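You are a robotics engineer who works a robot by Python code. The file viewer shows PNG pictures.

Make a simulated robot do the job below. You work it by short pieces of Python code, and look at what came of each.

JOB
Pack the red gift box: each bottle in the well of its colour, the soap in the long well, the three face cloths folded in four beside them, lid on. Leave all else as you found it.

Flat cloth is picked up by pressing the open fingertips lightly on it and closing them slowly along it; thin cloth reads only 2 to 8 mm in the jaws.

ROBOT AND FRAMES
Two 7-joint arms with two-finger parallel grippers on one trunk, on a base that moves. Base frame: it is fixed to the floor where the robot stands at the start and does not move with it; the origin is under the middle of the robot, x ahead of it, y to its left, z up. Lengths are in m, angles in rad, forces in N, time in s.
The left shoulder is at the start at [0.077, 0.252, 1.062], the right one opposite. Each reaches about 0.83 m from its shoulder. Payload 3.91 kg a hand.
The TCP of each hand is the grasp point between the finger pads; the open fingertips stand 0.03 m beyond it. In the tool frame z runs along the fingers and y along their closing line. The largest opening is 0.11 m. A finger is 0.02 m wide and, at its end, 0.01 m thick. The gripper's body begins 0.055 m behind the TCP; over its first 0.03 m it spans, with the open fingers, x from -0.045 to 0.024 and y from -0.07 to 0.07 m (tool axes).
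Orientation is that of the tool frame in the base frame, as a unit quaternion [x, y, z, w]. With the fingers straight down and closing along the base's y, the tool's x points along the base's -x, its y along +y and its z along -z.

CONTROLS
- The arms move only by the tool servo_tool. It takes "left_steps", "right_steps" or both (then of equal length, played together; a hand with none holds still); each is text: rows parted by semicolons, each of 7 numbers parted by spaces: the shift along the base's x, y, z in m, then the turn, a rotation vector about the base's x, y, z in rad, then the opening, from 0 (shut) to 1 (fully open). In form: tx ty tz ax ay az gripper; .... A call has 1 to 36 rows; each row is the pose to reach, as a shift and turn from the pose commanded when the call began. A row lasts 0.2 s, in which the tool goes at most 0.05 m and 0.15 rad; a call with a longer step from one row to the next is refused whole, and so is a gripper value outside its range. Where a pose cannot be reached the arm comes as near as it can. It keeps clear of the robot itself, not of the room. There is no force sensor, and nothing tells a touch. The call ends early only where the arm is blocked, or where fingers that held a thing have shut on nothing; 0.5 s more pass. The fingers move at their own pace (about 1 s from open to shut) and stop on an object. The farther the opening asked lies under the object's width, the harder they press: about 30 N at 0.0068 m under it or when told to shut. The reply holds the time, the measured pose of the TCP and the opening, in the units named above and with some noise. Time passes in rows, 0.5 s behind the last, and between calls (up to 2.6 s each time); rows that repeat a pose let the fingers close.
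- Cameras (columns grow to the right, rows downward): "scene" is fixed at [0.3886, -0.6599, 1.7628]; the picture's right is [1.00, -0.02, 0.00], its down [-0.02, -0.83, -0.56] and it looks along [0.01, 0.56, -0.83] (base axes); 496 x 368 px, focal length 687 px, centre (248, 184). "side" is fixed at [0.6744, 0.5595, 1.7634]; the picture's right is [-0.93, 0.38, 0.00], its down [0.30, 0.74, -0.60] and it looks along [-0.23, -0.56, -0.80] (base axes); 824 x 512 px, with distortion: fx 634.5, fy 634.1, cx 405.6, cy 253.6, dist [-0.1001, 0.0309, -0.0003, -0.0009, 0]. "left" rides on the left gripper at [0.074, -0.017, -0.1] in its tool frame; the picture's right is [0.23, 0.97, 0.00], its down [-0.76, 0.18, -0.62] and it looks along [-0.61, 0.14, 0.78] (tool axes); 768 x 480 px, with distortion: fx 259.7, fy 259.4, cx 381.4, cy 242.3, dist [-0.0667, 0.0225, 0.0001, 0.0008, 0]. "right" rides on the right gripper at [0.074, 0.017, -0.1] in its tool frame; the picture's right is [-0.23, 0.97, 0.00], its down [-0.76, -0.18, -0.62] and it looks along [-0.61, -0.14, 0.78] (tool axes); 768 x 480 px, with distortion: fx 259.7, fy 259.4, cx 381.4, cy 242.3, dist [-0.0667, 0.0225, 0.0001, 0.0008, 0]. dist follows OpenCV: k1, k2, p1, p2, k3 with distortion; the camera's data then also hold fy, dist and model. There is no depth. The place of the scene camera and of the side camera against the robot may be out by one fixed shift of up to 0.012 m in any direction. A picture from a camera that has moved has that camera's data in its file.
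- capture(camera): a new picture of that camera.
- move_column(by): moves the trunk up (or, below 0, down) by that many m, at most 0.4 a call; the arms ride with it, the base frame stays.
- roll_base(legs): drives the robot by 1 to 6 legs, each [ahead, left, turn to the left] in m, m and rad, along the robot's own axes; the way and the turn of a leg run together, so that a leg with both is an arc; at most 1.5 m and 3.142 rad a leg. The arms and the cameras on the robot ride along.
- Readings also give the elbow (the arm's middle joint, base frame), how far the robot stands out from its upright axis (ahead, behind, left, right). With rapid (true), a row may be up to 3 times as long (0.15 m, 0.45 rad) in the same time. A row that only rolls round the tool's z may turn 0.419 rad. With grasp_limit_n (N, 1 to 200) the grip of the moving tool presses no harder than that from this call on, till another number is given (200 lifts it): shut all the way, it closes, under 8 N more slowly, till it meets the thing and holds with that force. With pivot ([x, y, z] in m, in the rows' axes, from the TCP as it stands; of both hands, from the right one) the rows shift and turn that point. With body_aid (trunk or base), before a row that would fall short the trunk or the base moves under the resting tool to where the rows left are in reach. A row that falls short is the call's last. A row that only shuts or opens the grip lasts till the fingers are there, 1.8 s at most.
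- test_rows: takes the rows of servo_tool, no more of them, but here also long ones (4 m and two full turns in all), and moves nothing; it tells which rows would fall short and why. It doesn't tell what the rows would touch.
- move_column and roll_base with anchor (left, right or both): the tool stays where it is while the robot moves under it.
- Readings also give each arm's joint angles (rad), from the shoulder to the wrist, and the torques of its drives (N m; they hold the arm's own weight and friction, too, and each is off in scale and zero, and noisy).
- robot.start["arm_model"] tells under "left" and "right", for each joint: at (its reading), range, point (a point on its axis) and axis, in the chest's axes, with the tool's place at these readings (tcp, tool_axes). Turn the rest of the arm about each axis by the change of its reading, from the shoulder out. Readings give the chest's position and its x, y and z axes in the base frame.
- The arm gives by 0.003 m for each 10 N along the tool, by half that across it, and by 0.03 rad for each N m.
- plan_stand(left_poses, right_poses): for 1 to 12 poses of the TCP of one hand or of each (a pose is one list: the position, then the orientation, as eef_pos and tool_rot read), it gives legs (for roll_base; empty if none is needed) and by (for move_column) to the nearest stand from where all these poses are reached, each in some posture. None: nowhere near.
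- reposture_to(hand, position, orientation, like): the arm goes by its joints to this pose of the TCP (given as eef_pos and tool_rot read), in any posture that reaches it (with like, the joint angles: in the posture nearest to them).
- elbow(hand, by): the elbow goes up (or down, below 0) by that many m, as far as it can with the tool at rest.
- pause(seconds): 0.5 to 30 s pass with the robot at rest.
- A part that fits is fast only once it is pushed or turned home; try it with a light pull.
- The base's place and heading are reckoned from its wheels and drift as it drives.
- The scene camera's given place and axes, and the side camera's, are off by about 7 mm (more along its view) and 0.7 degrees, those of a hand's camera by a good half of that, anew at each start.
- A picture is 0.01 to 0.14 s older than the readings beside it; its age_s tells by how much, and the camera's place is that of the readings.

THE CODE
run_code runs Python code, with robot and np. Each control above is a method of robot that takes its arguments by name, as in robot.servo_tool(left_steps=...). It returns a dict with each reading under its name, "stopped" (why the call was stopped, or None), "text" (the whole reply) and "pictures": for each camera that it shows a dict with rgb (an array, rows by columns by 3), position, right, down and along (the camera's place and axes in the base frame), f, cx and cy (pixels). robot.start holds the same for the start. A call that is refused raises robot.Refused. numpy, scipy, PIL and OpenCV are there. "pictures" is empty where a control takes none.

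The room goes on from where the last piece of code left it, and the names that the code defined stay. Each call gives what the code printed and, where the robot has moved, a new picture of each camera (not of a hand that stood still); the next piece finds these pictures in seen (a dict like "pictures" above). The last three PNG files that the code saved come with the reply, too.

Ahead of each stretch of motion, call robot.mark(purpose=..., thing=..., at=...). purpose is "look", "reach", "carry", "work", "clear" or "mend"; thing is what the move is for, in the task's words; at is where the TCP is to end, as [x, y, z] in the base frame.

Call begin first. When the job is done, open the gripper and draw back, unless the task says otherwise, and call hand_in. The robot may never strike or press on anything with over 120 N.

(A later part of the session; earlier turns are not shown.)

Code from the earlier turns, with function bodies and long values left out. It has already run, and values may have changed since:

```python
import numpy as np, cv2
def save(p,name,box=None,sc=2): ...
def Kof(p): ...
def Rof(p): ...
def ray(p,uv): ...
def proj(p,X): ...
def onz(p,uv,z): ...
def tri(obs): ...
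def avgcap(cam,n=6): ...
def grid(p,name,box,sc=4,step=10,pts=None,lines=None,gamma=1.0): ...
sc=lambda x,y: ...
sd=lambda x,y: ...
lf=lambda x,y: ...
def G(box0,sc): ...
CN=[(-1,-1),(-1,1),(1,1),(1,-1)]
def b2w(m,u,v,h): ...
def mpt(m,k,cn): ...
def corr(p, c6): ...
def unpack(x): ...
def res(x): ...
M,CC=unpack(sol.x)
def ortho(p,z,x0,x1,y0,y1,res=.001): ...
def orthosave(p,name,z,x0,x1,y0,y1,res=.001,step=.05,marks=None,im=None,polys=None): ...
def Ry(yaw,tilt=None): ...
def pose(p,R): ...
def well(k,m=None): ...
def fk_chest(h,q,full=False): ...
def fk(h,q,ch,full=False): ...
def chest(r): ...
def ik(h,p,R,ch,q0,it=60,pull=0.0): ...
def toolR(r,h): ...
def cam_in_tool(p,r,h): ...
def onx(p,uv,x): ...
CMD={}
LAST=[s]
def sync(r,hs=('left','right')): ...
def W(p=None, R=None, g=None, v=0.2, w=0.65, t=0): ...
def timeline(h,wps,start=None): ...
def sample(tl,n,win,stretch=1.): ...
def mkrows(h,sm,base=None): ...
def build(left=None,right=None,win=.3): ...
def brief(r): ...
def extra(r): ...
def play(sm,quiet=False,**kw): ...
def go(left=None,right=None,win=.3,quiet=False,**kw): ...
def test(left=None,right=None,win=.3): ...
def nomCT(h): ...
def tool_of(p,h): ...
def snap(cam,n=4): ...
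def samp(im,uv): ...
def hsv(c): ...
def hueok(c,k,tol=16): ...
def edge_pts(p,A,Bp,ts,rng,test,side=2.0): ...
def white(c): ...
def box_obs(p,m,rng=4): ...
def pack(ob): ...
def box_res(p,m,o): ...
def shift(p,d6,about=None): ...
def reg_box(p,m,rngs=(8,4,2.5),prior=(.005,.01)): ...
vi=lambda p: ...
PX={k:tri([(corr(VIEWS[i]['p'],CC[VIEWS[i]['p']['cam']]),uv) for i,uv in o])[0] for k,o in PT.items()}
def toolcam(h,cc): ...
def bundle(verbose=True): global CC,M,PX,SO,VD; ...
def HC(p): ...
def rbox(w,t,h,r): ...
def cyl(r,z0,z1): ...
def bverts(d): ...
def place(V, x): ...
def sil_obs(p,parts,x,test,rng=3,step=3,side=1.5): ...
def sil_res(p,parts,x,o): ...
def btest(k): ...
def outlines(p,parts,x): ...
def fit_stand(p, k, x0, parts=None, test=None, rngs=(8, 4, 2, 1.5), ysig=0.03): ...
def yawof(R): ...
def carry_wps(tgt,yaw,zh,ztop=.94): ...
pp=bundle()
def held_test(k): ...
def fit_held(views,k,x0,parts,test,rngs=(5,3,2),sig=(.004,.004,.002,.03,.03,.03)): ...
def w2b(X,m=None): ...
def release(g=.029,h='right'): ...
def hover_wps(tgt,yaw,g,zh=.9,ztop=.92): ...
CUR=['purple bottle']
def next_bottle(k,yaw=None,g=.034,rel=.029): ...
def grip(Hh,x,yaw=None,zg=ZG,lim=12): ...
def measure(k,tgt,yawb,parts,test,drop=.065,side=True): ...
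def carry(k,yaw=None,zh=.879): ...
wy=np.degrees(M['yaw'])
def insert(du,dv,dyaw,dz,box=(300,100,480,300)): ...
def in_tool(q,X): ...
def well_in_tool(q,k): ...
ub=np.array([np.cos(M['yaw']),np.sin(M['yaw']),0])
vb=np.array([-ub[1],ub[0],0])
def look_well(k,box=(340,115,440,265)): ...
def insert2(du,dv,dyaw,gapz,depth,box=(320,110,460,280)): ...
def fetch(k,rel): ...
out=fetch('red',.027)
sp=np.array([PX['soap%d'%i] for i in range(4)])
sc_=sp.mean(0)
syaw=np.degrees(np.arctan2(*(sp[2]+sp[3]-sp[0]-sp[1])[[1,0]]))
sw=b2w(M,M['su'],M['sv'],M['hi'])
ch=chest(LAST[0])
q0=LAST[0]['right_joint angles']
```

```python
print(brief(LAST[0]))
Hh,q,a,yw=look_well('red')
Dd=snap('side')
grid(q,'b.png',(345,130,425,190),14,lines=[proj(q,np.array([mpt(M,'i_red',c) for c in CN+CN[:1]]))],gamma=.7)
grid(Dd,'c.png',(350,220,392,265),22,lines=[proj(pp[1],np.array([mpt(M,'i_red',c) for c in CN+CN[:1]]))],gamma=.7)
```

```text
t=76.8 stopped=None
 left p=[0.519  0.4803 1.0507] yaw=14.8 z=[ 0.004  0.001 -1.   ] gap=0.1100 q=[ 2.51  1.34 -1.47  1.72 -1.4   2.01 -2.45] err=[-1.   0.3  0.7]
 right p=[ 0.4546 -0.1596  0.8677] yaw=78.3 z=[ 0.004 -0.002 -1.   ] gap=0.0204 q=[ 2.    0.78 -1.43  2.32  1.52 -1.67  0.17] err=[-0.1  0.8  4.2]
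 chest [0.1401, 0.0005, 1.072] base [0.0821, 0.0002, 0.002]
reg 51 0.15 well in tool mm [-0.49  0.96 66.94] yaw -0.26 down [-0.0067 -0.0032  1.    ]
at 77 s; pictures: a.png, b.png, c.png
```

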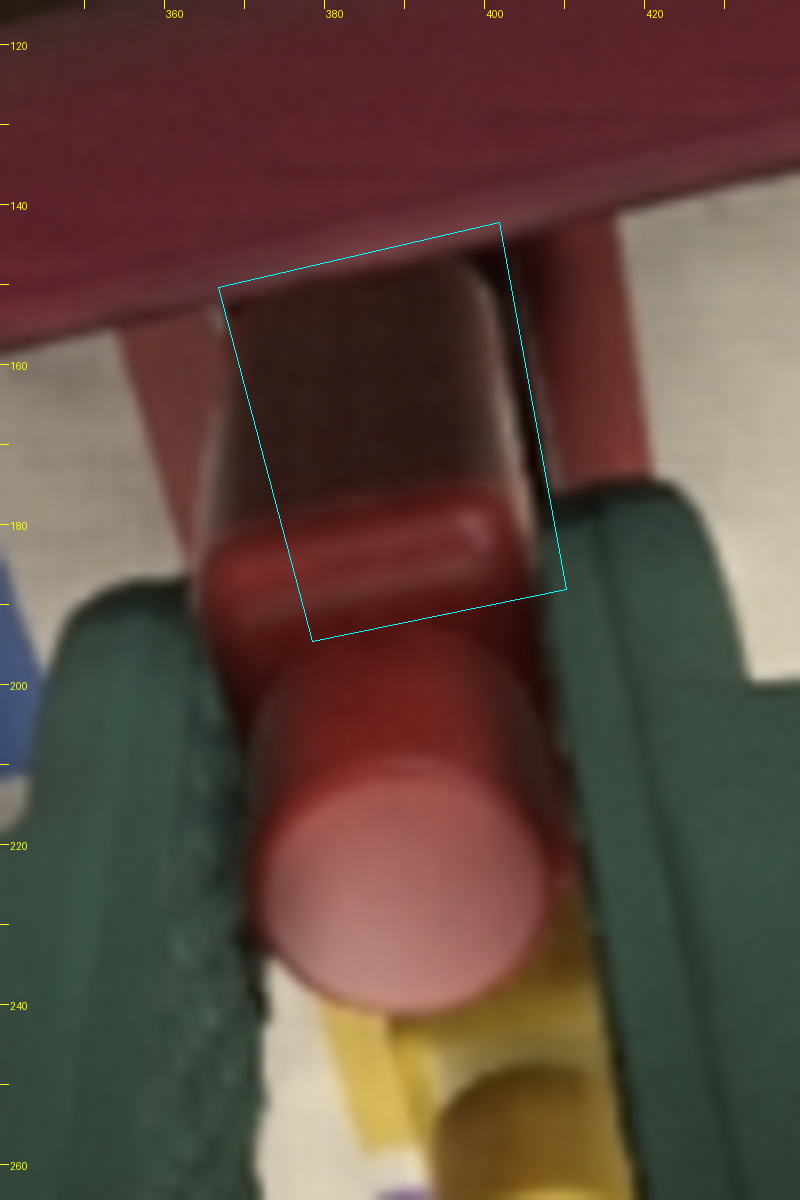

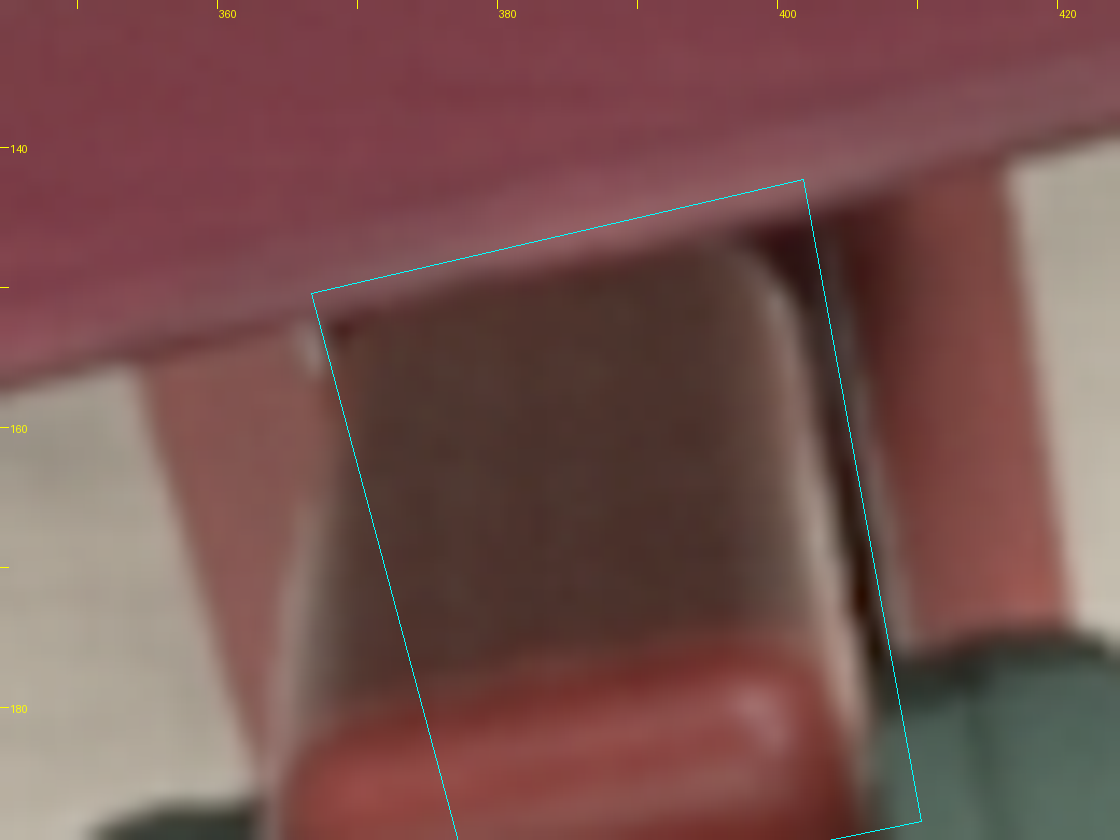

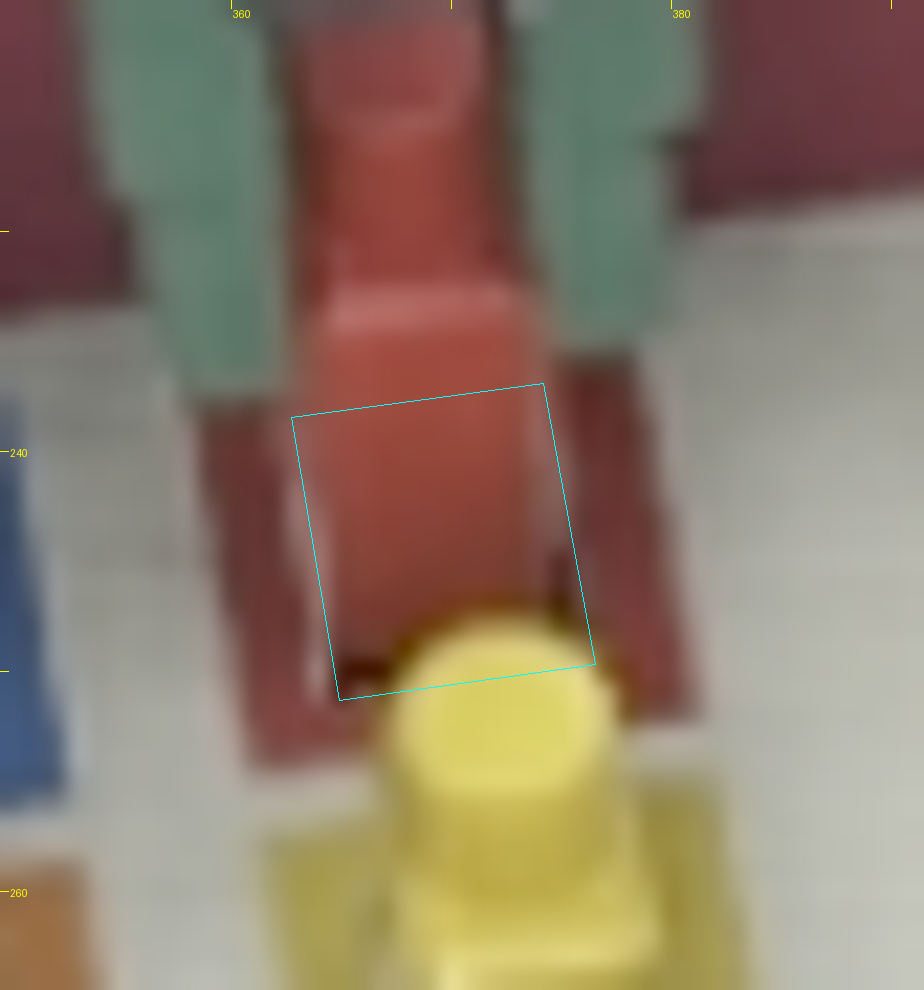

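```python
robot.mark(purpose='mend',thing='red bottle',at=[.454,-.1605,.846])
def reseat(du,dv,rest,up=.0055):
    p0=CMD['right'][0].copy(); d=dv*vb+du*ub
    r=go(right=[W(p0+[0,0,up]+d*.6,v=.03),W(p0+[0,0,up]+d,t=.2),W(p0+d,v=.03)],win=.1,quiet=True)
    e=r['right_eef_pos'][2]-CMD['right'][0][2]; print('short',e)
    if e<.0016: r=go(right=[W(p0+d-[0,0,rest],v=.05)],win=.2)
reseat(-.001,-.0003,.0172)
Hh,q,a,yw=look_well('red')
```

```text
short 0.0038999999999999035
reg 53 0.11 well in tool mm [-0.5  -0.14 66.33] yaw -0.23 down [-0.0052 -0.0042  1.    ]
at 78 s; pictures: scene, side, a.png
```

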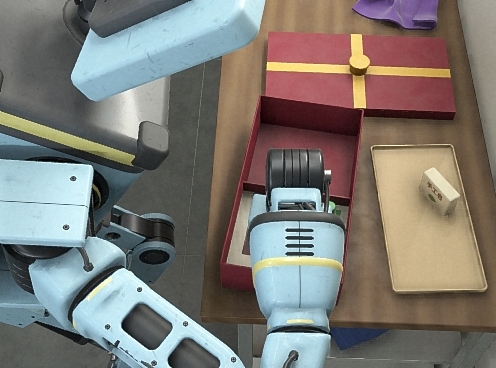

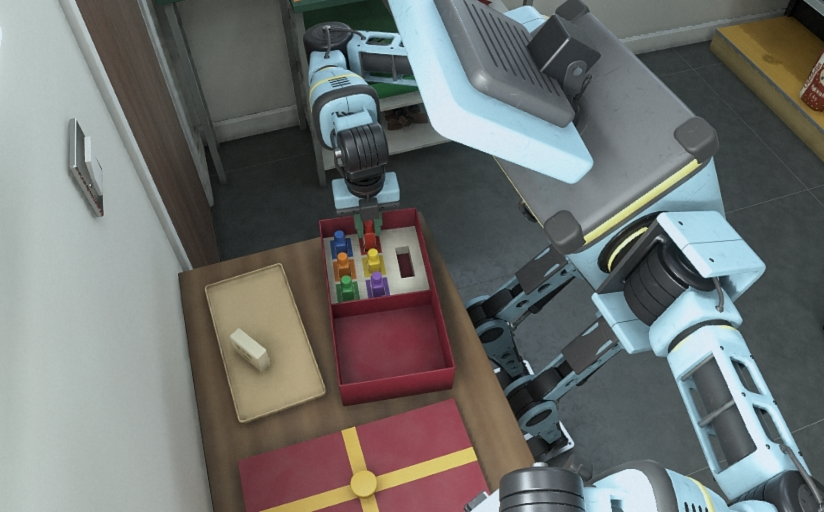

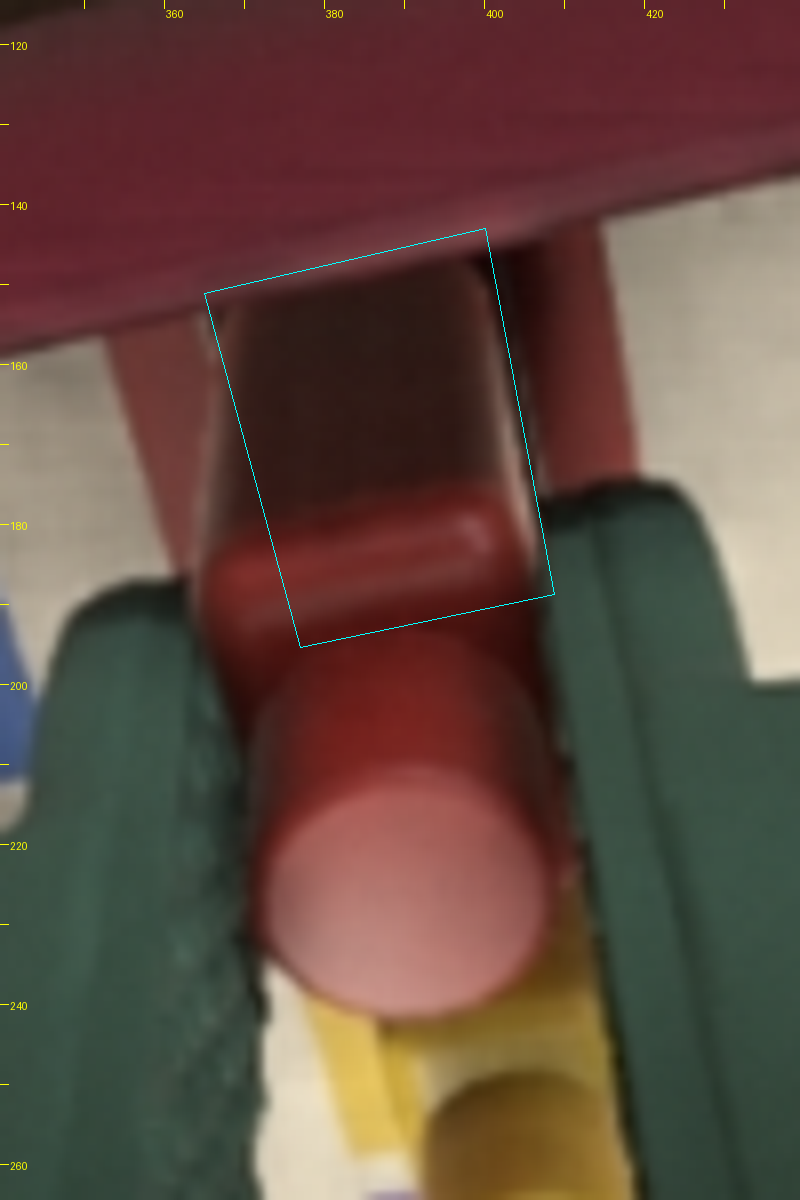

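```python
reseat(.0005,.0005,.0172,up=.005)
Hh,q,a,yw=look_well('red')
```

```text
short 0.0037999999999999146
reg 52 0.13 well in tool mm [-0.54 -0.13 66.2 ] yaw -0.27 down [-0.0055 -0.0053  1.    ]
at 79 s; pictures: scene, side, a.png
```

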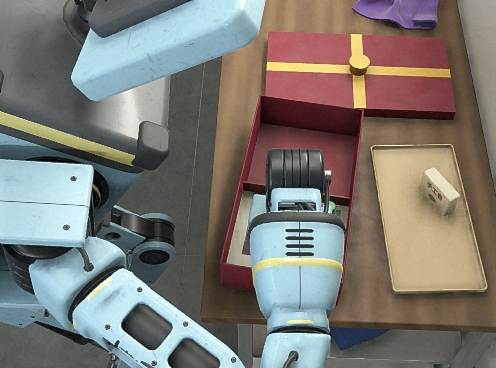

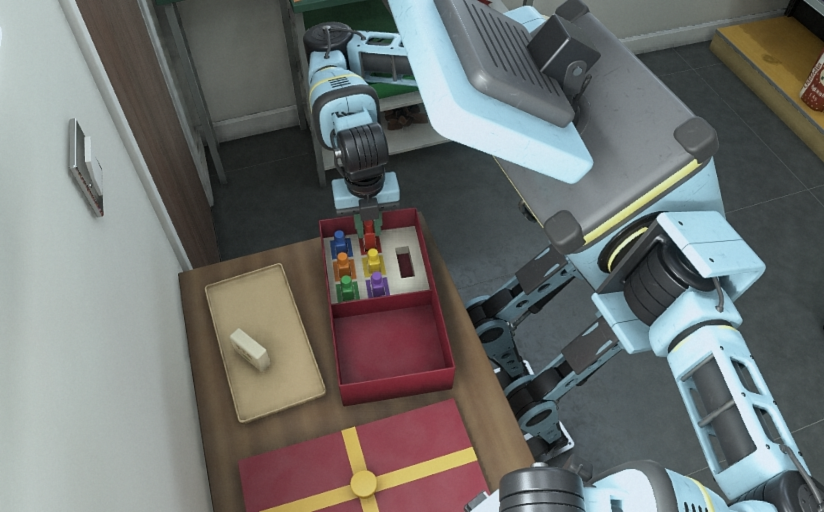

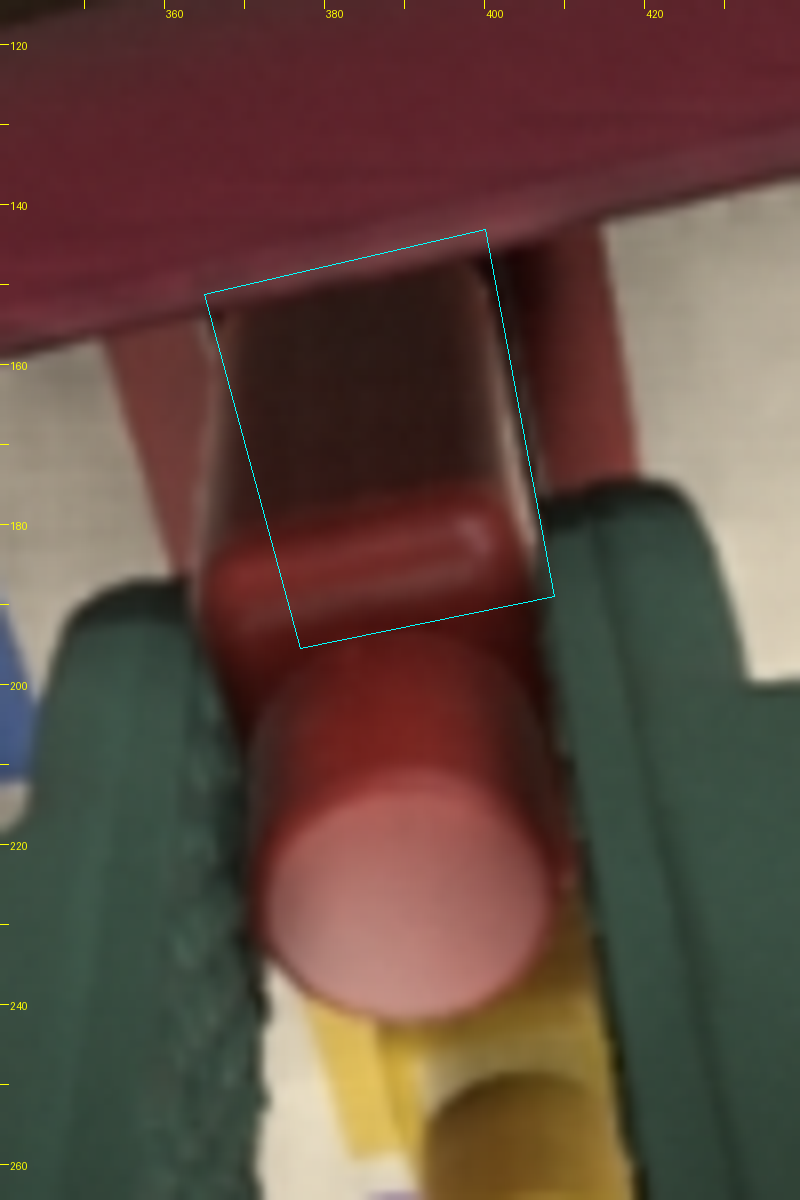

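```python
print(brief(LAST[0]))
p0=CMD['right'][0].copy()
r=go(right=[W(p0+[0,0,.0062],v=.03)],win=0)
Hh,q,a,yw=look_well('red')
```

```text
t=78.8 stopped=None
 left p=[0.5192 0.4803 1.0506] yaw=14.8 z=[ 0.004  0.001 -1.   ] gap=0.1100 q=[ 2.51  1.34 -1.47  1.72 -1.4   2.01 -2.45] err=[-0.8  0.3  0.6]
 right p=[ 0.4535 -0.1598  0.8673] yaw=78.3 z=[ 0.003 -0.003 -1.   ] gap=0.0203 q=[ 1.99  0.78 -1.43  2.32  1.52 -1.67  0.17] err=[-0.8  0.3  3.8]
 chest [0.1404, 0.0005, 1.0719] base [0.0821, 0.0002, 0.002]
t=79.6 stopped=None
 left p=[0.5195 0.4801 1.0505] yaw=14.8 z=[ 0.004  0.001 -1.   ] gap=0.1100 q=[ 2.51  1.34 -1.47  1.72 -1.4   2.02 -2.45] err=[-0.5  0.1  0.5]
 right p=[ 0.4535 -0.1598  0.8693] yaw=78.2 z=[ 0.001 -0.002 -1.   ] gap=0.0203 q=[ 2.    0.78 -1.43  2.32  1.53 -1.67  0.17] err=[-0.8  0.3 -0.4]
 chest [0.1407, 0.0003, 1.0719] base [0.0821, 0.0002, 0.002] []
reg 50 0.15 well in tool mm [-0.39 -0.37 68.3 ] yaw -0.25 down [-0.0043 -0.0078  1.    ]
at 80 s; pictures: scene, side, a.png
```

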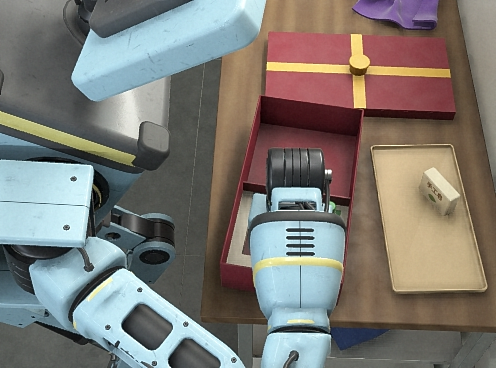

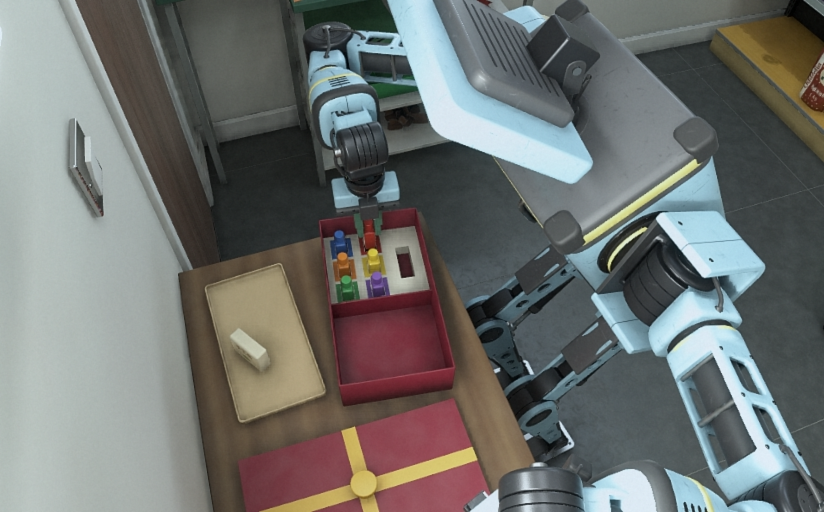

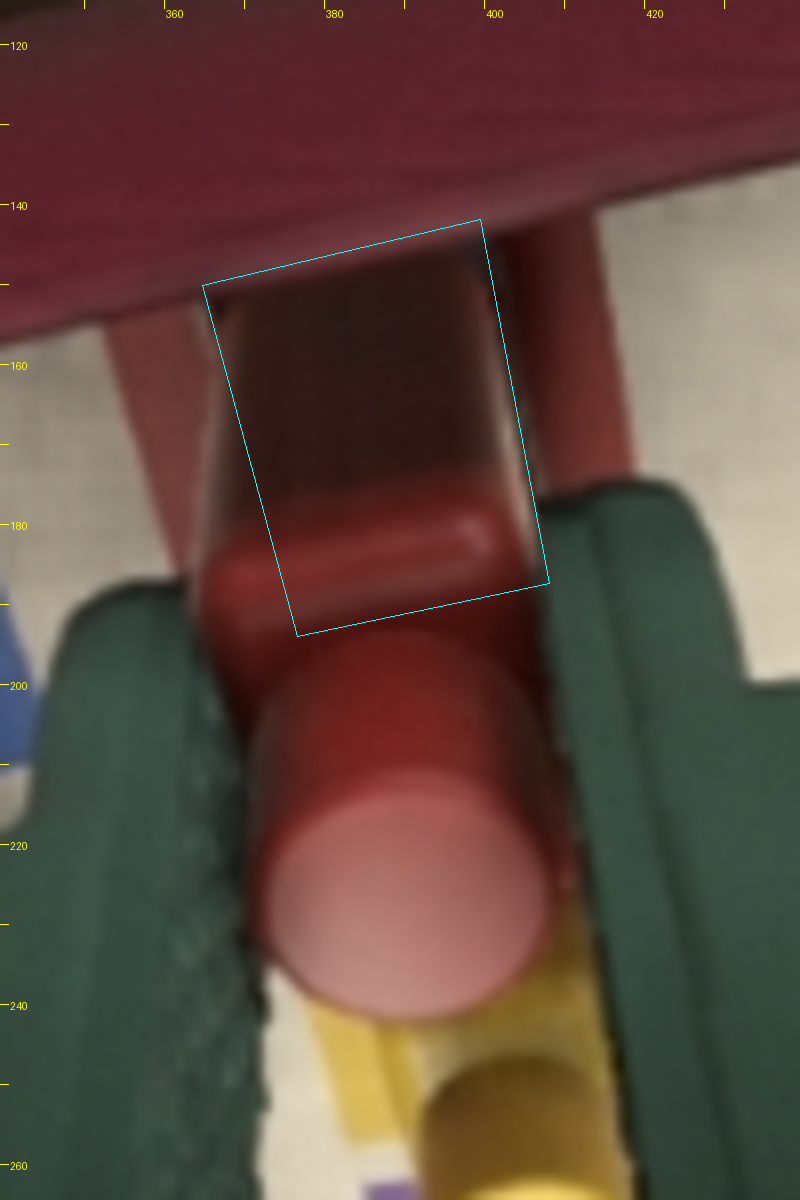

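```python
Hh8=snap('right',10); Dd=snap('side',10)
im=np.clip(Hh8['rgb'].astype(float)*2.6,0,255)
grid(im,'a.png',(355,135,415,175),18,lines=[proj(q,np.array([mpt(M,'i_red',c) for c in CN+CN[:1]]))])
grid(np.clip(out[0]['rgb'].astype(float)*2.6,0,255),'b.png',(355,135,415,175),18)
grid(Dd,'c.png',(350,220,392,265),22,lines=[proj(pp[1],np.array([mpt(M,'i_red',c) for c in CN+CN[:1]]))],gamma=.7)
```

```text
at 80 s; pictures: a.png, b.png, c.png
```

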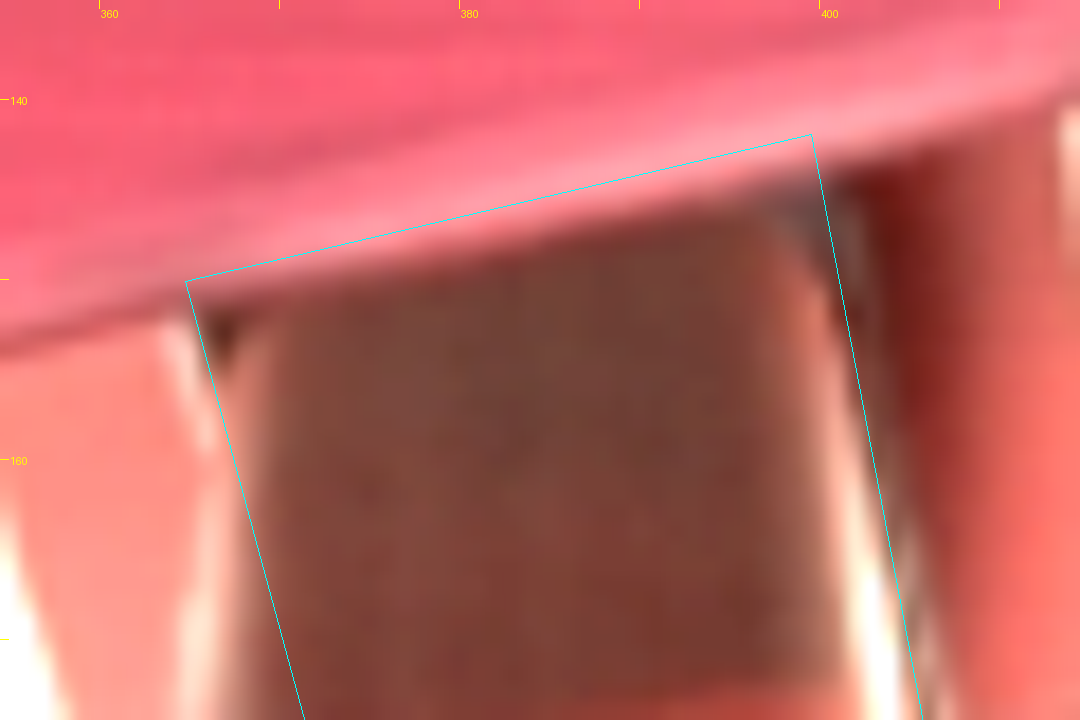

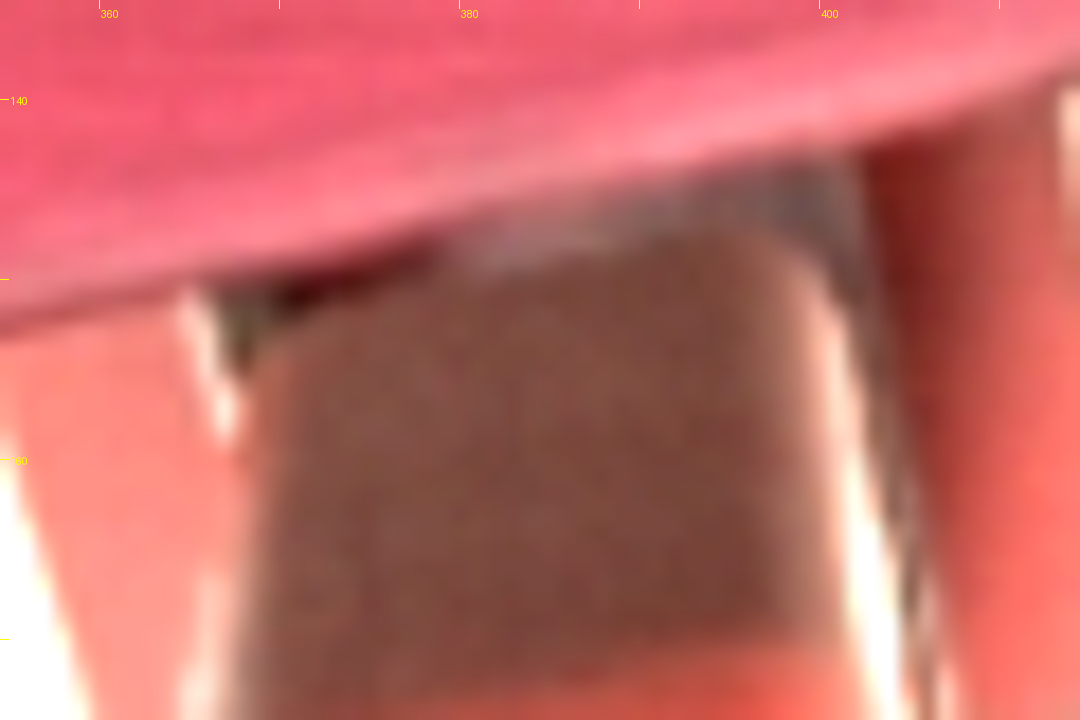

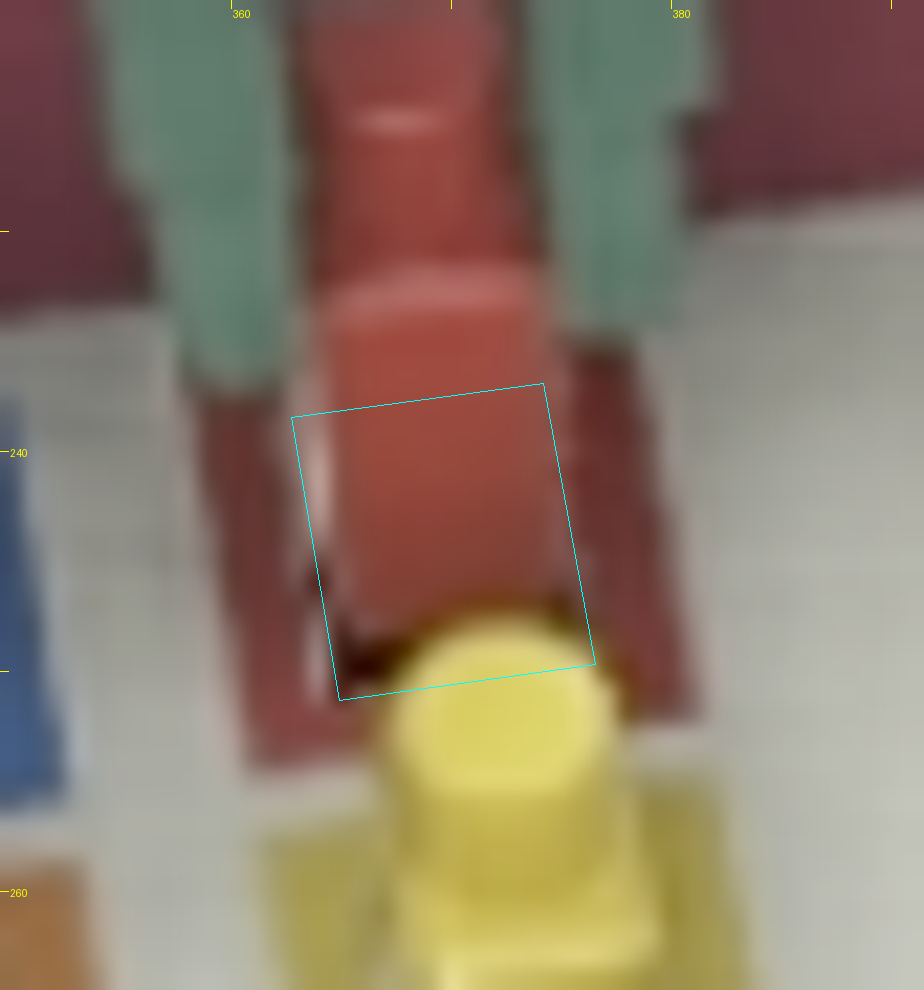

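```python
p0=CMD['right'][0].copy(); d=.0018*vb+.0004*ub
r=go(right=[W(p0+d,t=.3),W(p0+d-[0,0,.0055],v=.025)],win=.1,quiet=True)
e=r['right_eef_pos'][2]-CMD['right'][0][2]; print('short',e)
if e<.0016: r=go(right=[W(p0+d-.0004*vb-[0,0,.0235],v=.05)],win=.2)
Hh,q,a,yw=look_well('red')
```

```text
short 0.00029999999999996696
t=81.5 stopped=None
 left p=[0.5197 0.4801 1.0503] yaw=14.8 z=[ 0.004  0.001 -1.   ] gap=0.1100 q=[ 2.51  1.34 -1.47  1.72 -1.4   2.01 -2.45] err=[-0.3  0.1  0.3]
 right p=[ 0.4546 -0.1587  0.846 ] yaw=78.4 z=[-0.    -0.003 -1.   ] gap=0.0203 q=[ 1.96  0.77 -1.48  2.31  1.46 -1.63  0.16] err=[-0.4  0.2 -0.2]
 chest [0.1408, 0.0001, 1.0723] base [0.0821, 0.0002, 0.002] []
reg 39 0.18 well in tool mm [ 1.25  0.88 44.68] yaw -0.33 down [-0.0026 -0.0083  1.    ]
at 82 s; pictures: scene, right, side, a.png
```

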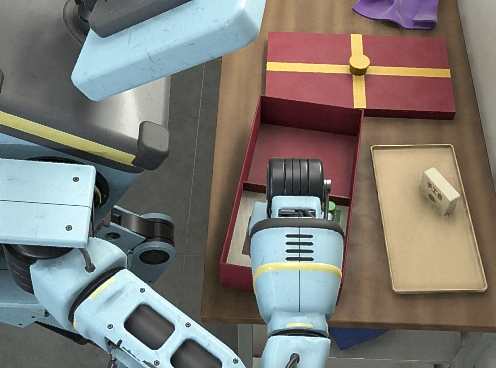

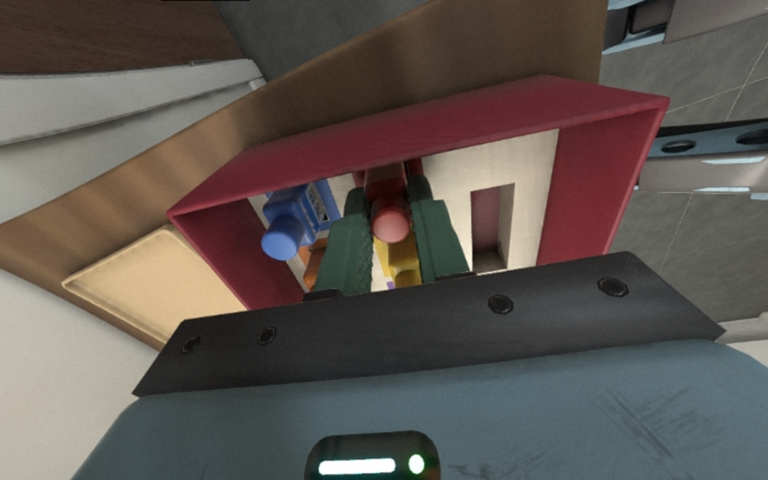

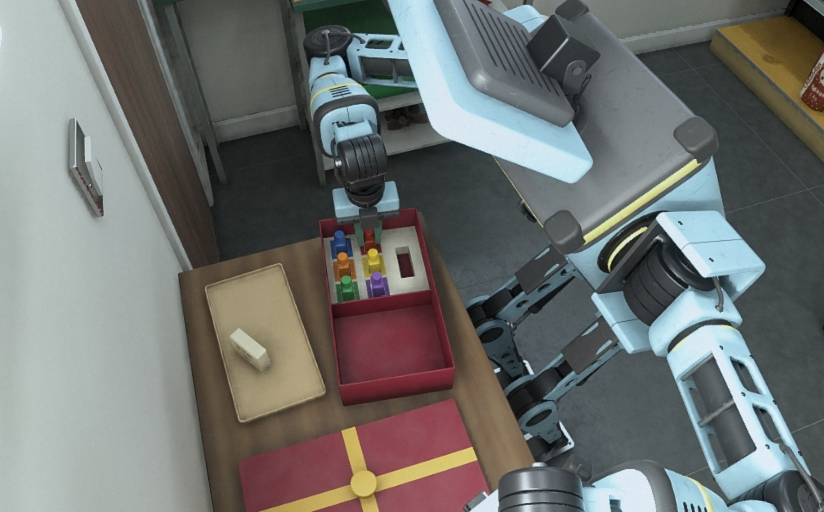

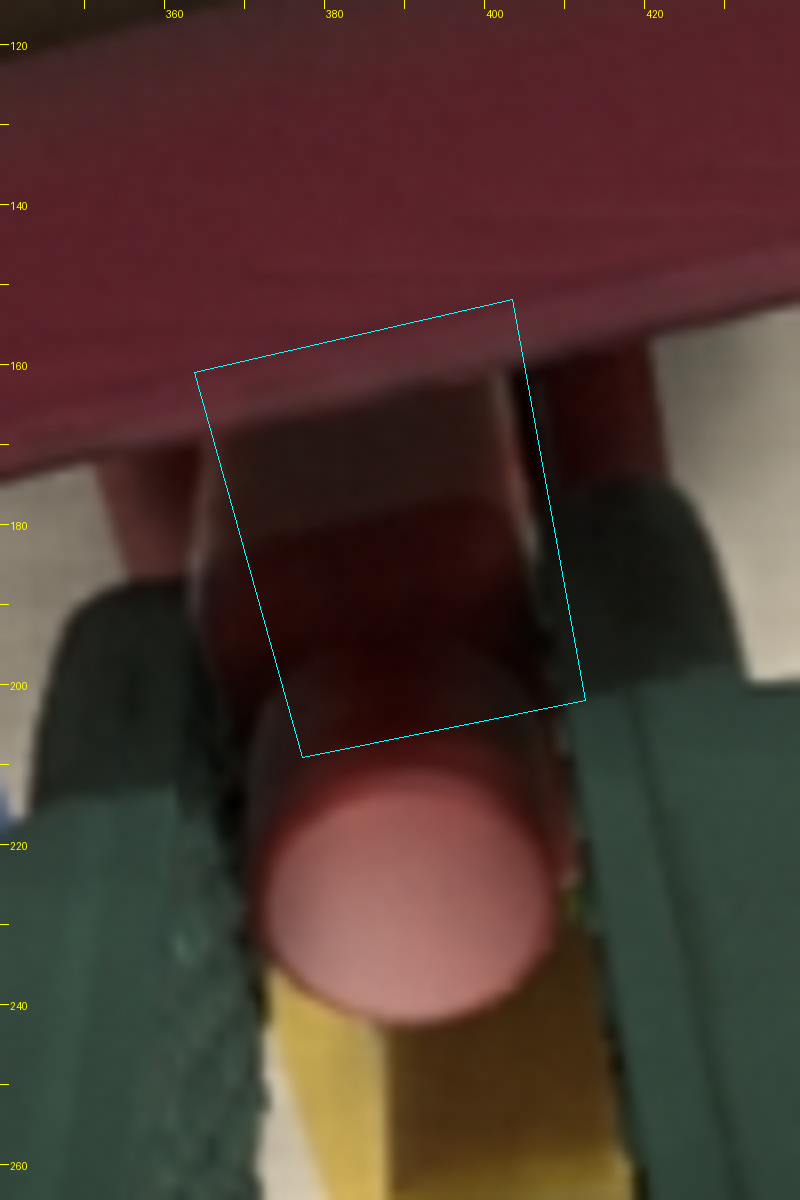

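```python
release(.029); CUR[0]='soap'
t=sc_+[.0008,-.002,0]
wr=hover_wps(t,syaw+180,.04,zh=.885)
robot.mark(purpose='reach',thing='soap',at=[float(t[0]),float(t[1]),.838])
r=go(right=wr)
Hs=snap('right'); qs_=HC(Hs)
SD=dict(w=.069,t=.023,h=.0475,r=.002)
sverts=lambda d:[rbox(d['w'],d['t'],d['h'],d['r'])]
x0=np.r_[t[:2],.7795,0,0,np.radians(syaw+180)]
grid(Hs,'a.png',(310,70,470,250),7,lines=outlines(qs_,sverts(SD),x0))
```

```text
t=85.1 stopped=None
 left p=[0.5196 0.4801 1.0505] yaw=14.8 z=[ 0.004  0.001 -1.   ] gap=0.1100 q=[ 2.51  1.34 -1.47  1.72 -1.4   2.01 -2.45] err=[-0.4  0.1  0.5]
 right p=[ 0.7254 -0.0246  0.8852] yaw=119.3 z=[ 0.002 -0.001 -1.   ] gap=0.0393 q=[ 2.12  0.   -1.46  0.8   1.48 -1.64 -1.29] err=[-0.5  0.3  0.2]
 chest [0.1407, 0.0001, 1.0723] base [0.0821, 0.0002, 0.002] []
at 85 s; pictures: scene, right, side, a.png
```

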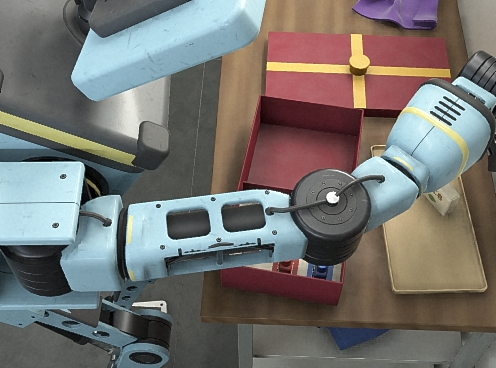

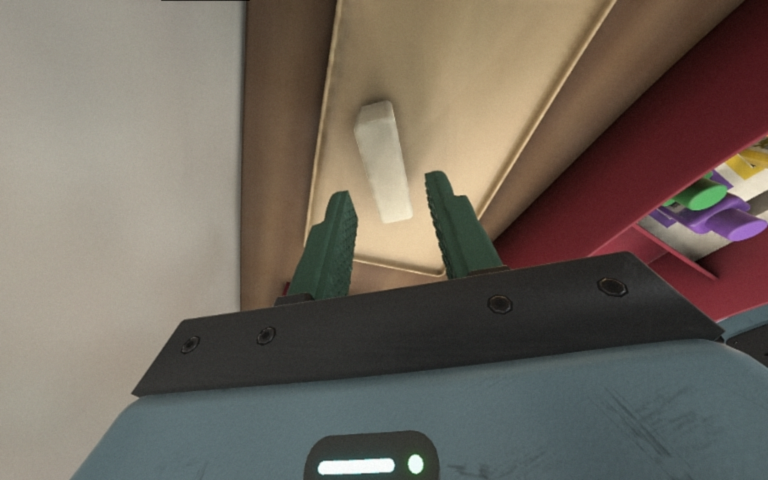

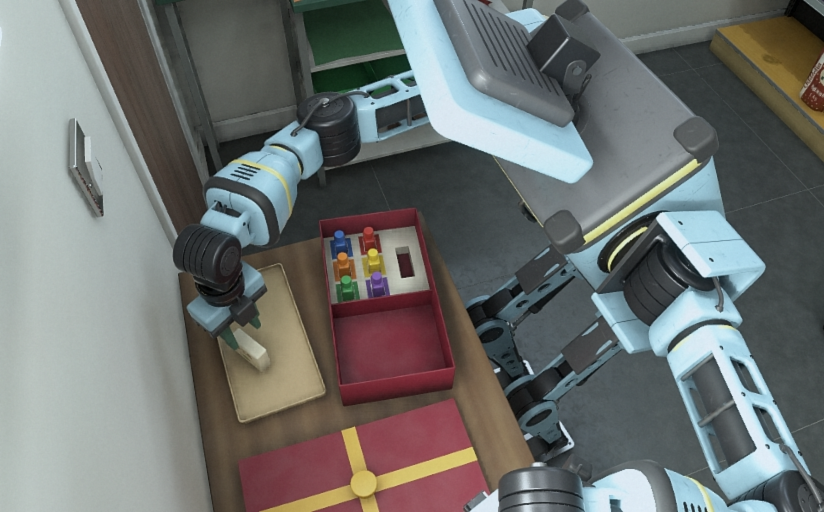

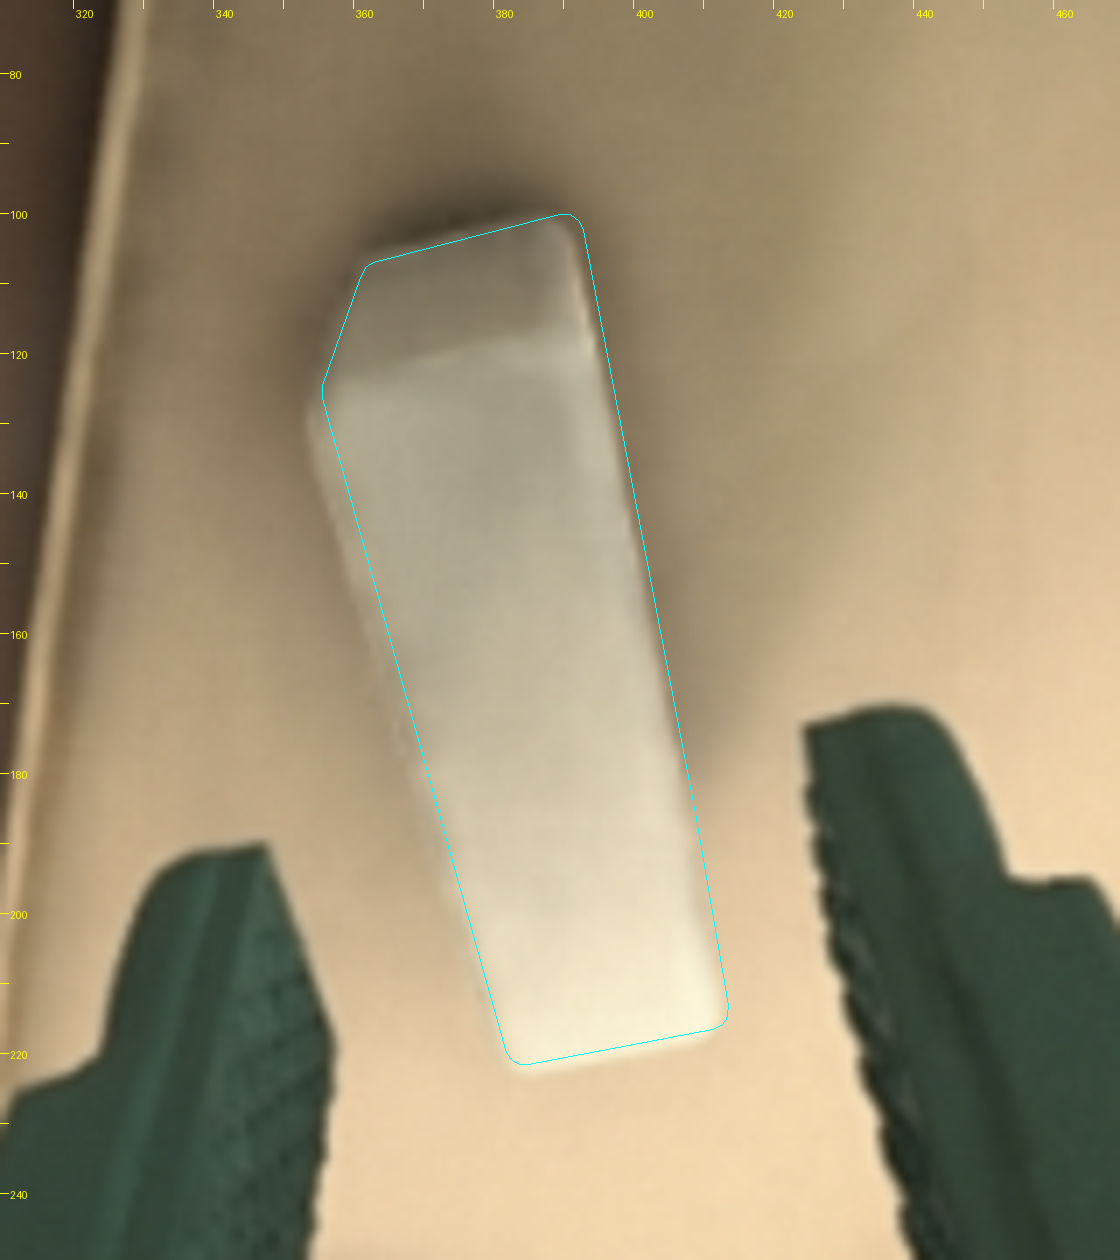

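```python
anyt=lambda i,o: np.linalg.norm(i-o,axis=1)>6
SD=dict(w=.070,t=.0235,h=.048,r=.003)
x,n,e=fit_stand(qs_,'soap',x0,sverts(SD),anyt,rngs=(3,2,1.5)); print(x,np.degrees(x[5]),n,e,x[:2]-Hs['tcp'][:2])
if np.linalg.norm(x[:2]-Hs['tcp'][:2])<.004:
    grip(Hs,x,zg=.838,lim=10)
    t=sw+[-.0008,.001,0]
    wr=carry_wps(t,78.3,.866,ztop=.935)
    rr=robot.test_rows(right_steps=mkrows('right',build(right=wr)['right'])); print(rr['text'])
    if 'every row is in reach' in rr['text']:
        robot.mark(purpose='carry',thing='soap',at=[float(t[0]),float(t[1]),.839])
        go(right=wr)
        Hh,q,a,yw=look_well('soap',box=(320,80,460,280))
```

```text
[ 0.7268 -0.024   0.7795  0.      0.      2.0888] 119.67688129153389 91 0.6025956168129851 [0.0013 0.001 ]
gap 0.0237
every row is in reach
t=91.4 stopped=None
 left p=[0.5196 0.4802 1.0505] yaw=14.8 z=[ 0.004  0.001 -1.   ] gap=0.1100 q=[ 2.51  1.34 -1.47  1.72 -1.4   2.01 -2.45] err=[-0.4  0.2  0.5]
 right p=[ 0.4076 -0.0971  0.8659] yaw=78.4 z=[-0.003  0.003 -1.   ] gap=0.0237 q=[ 2.06  0.56 -1.53  2.38  1.54 -1.61  0.45] err=[-0.5 -0.1 -0.1]
 chest [0.1408, 0.0001, 1.0721] base [0.0821, 0.0002, 0.002] []
reg 79 0.15 well in tool mm [-0.5   0.75 64.78] yaw -0.35 down [-0.0013 -0.0095  1.    ]
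at 91 s; pictures: scene, right, side, a.png
```

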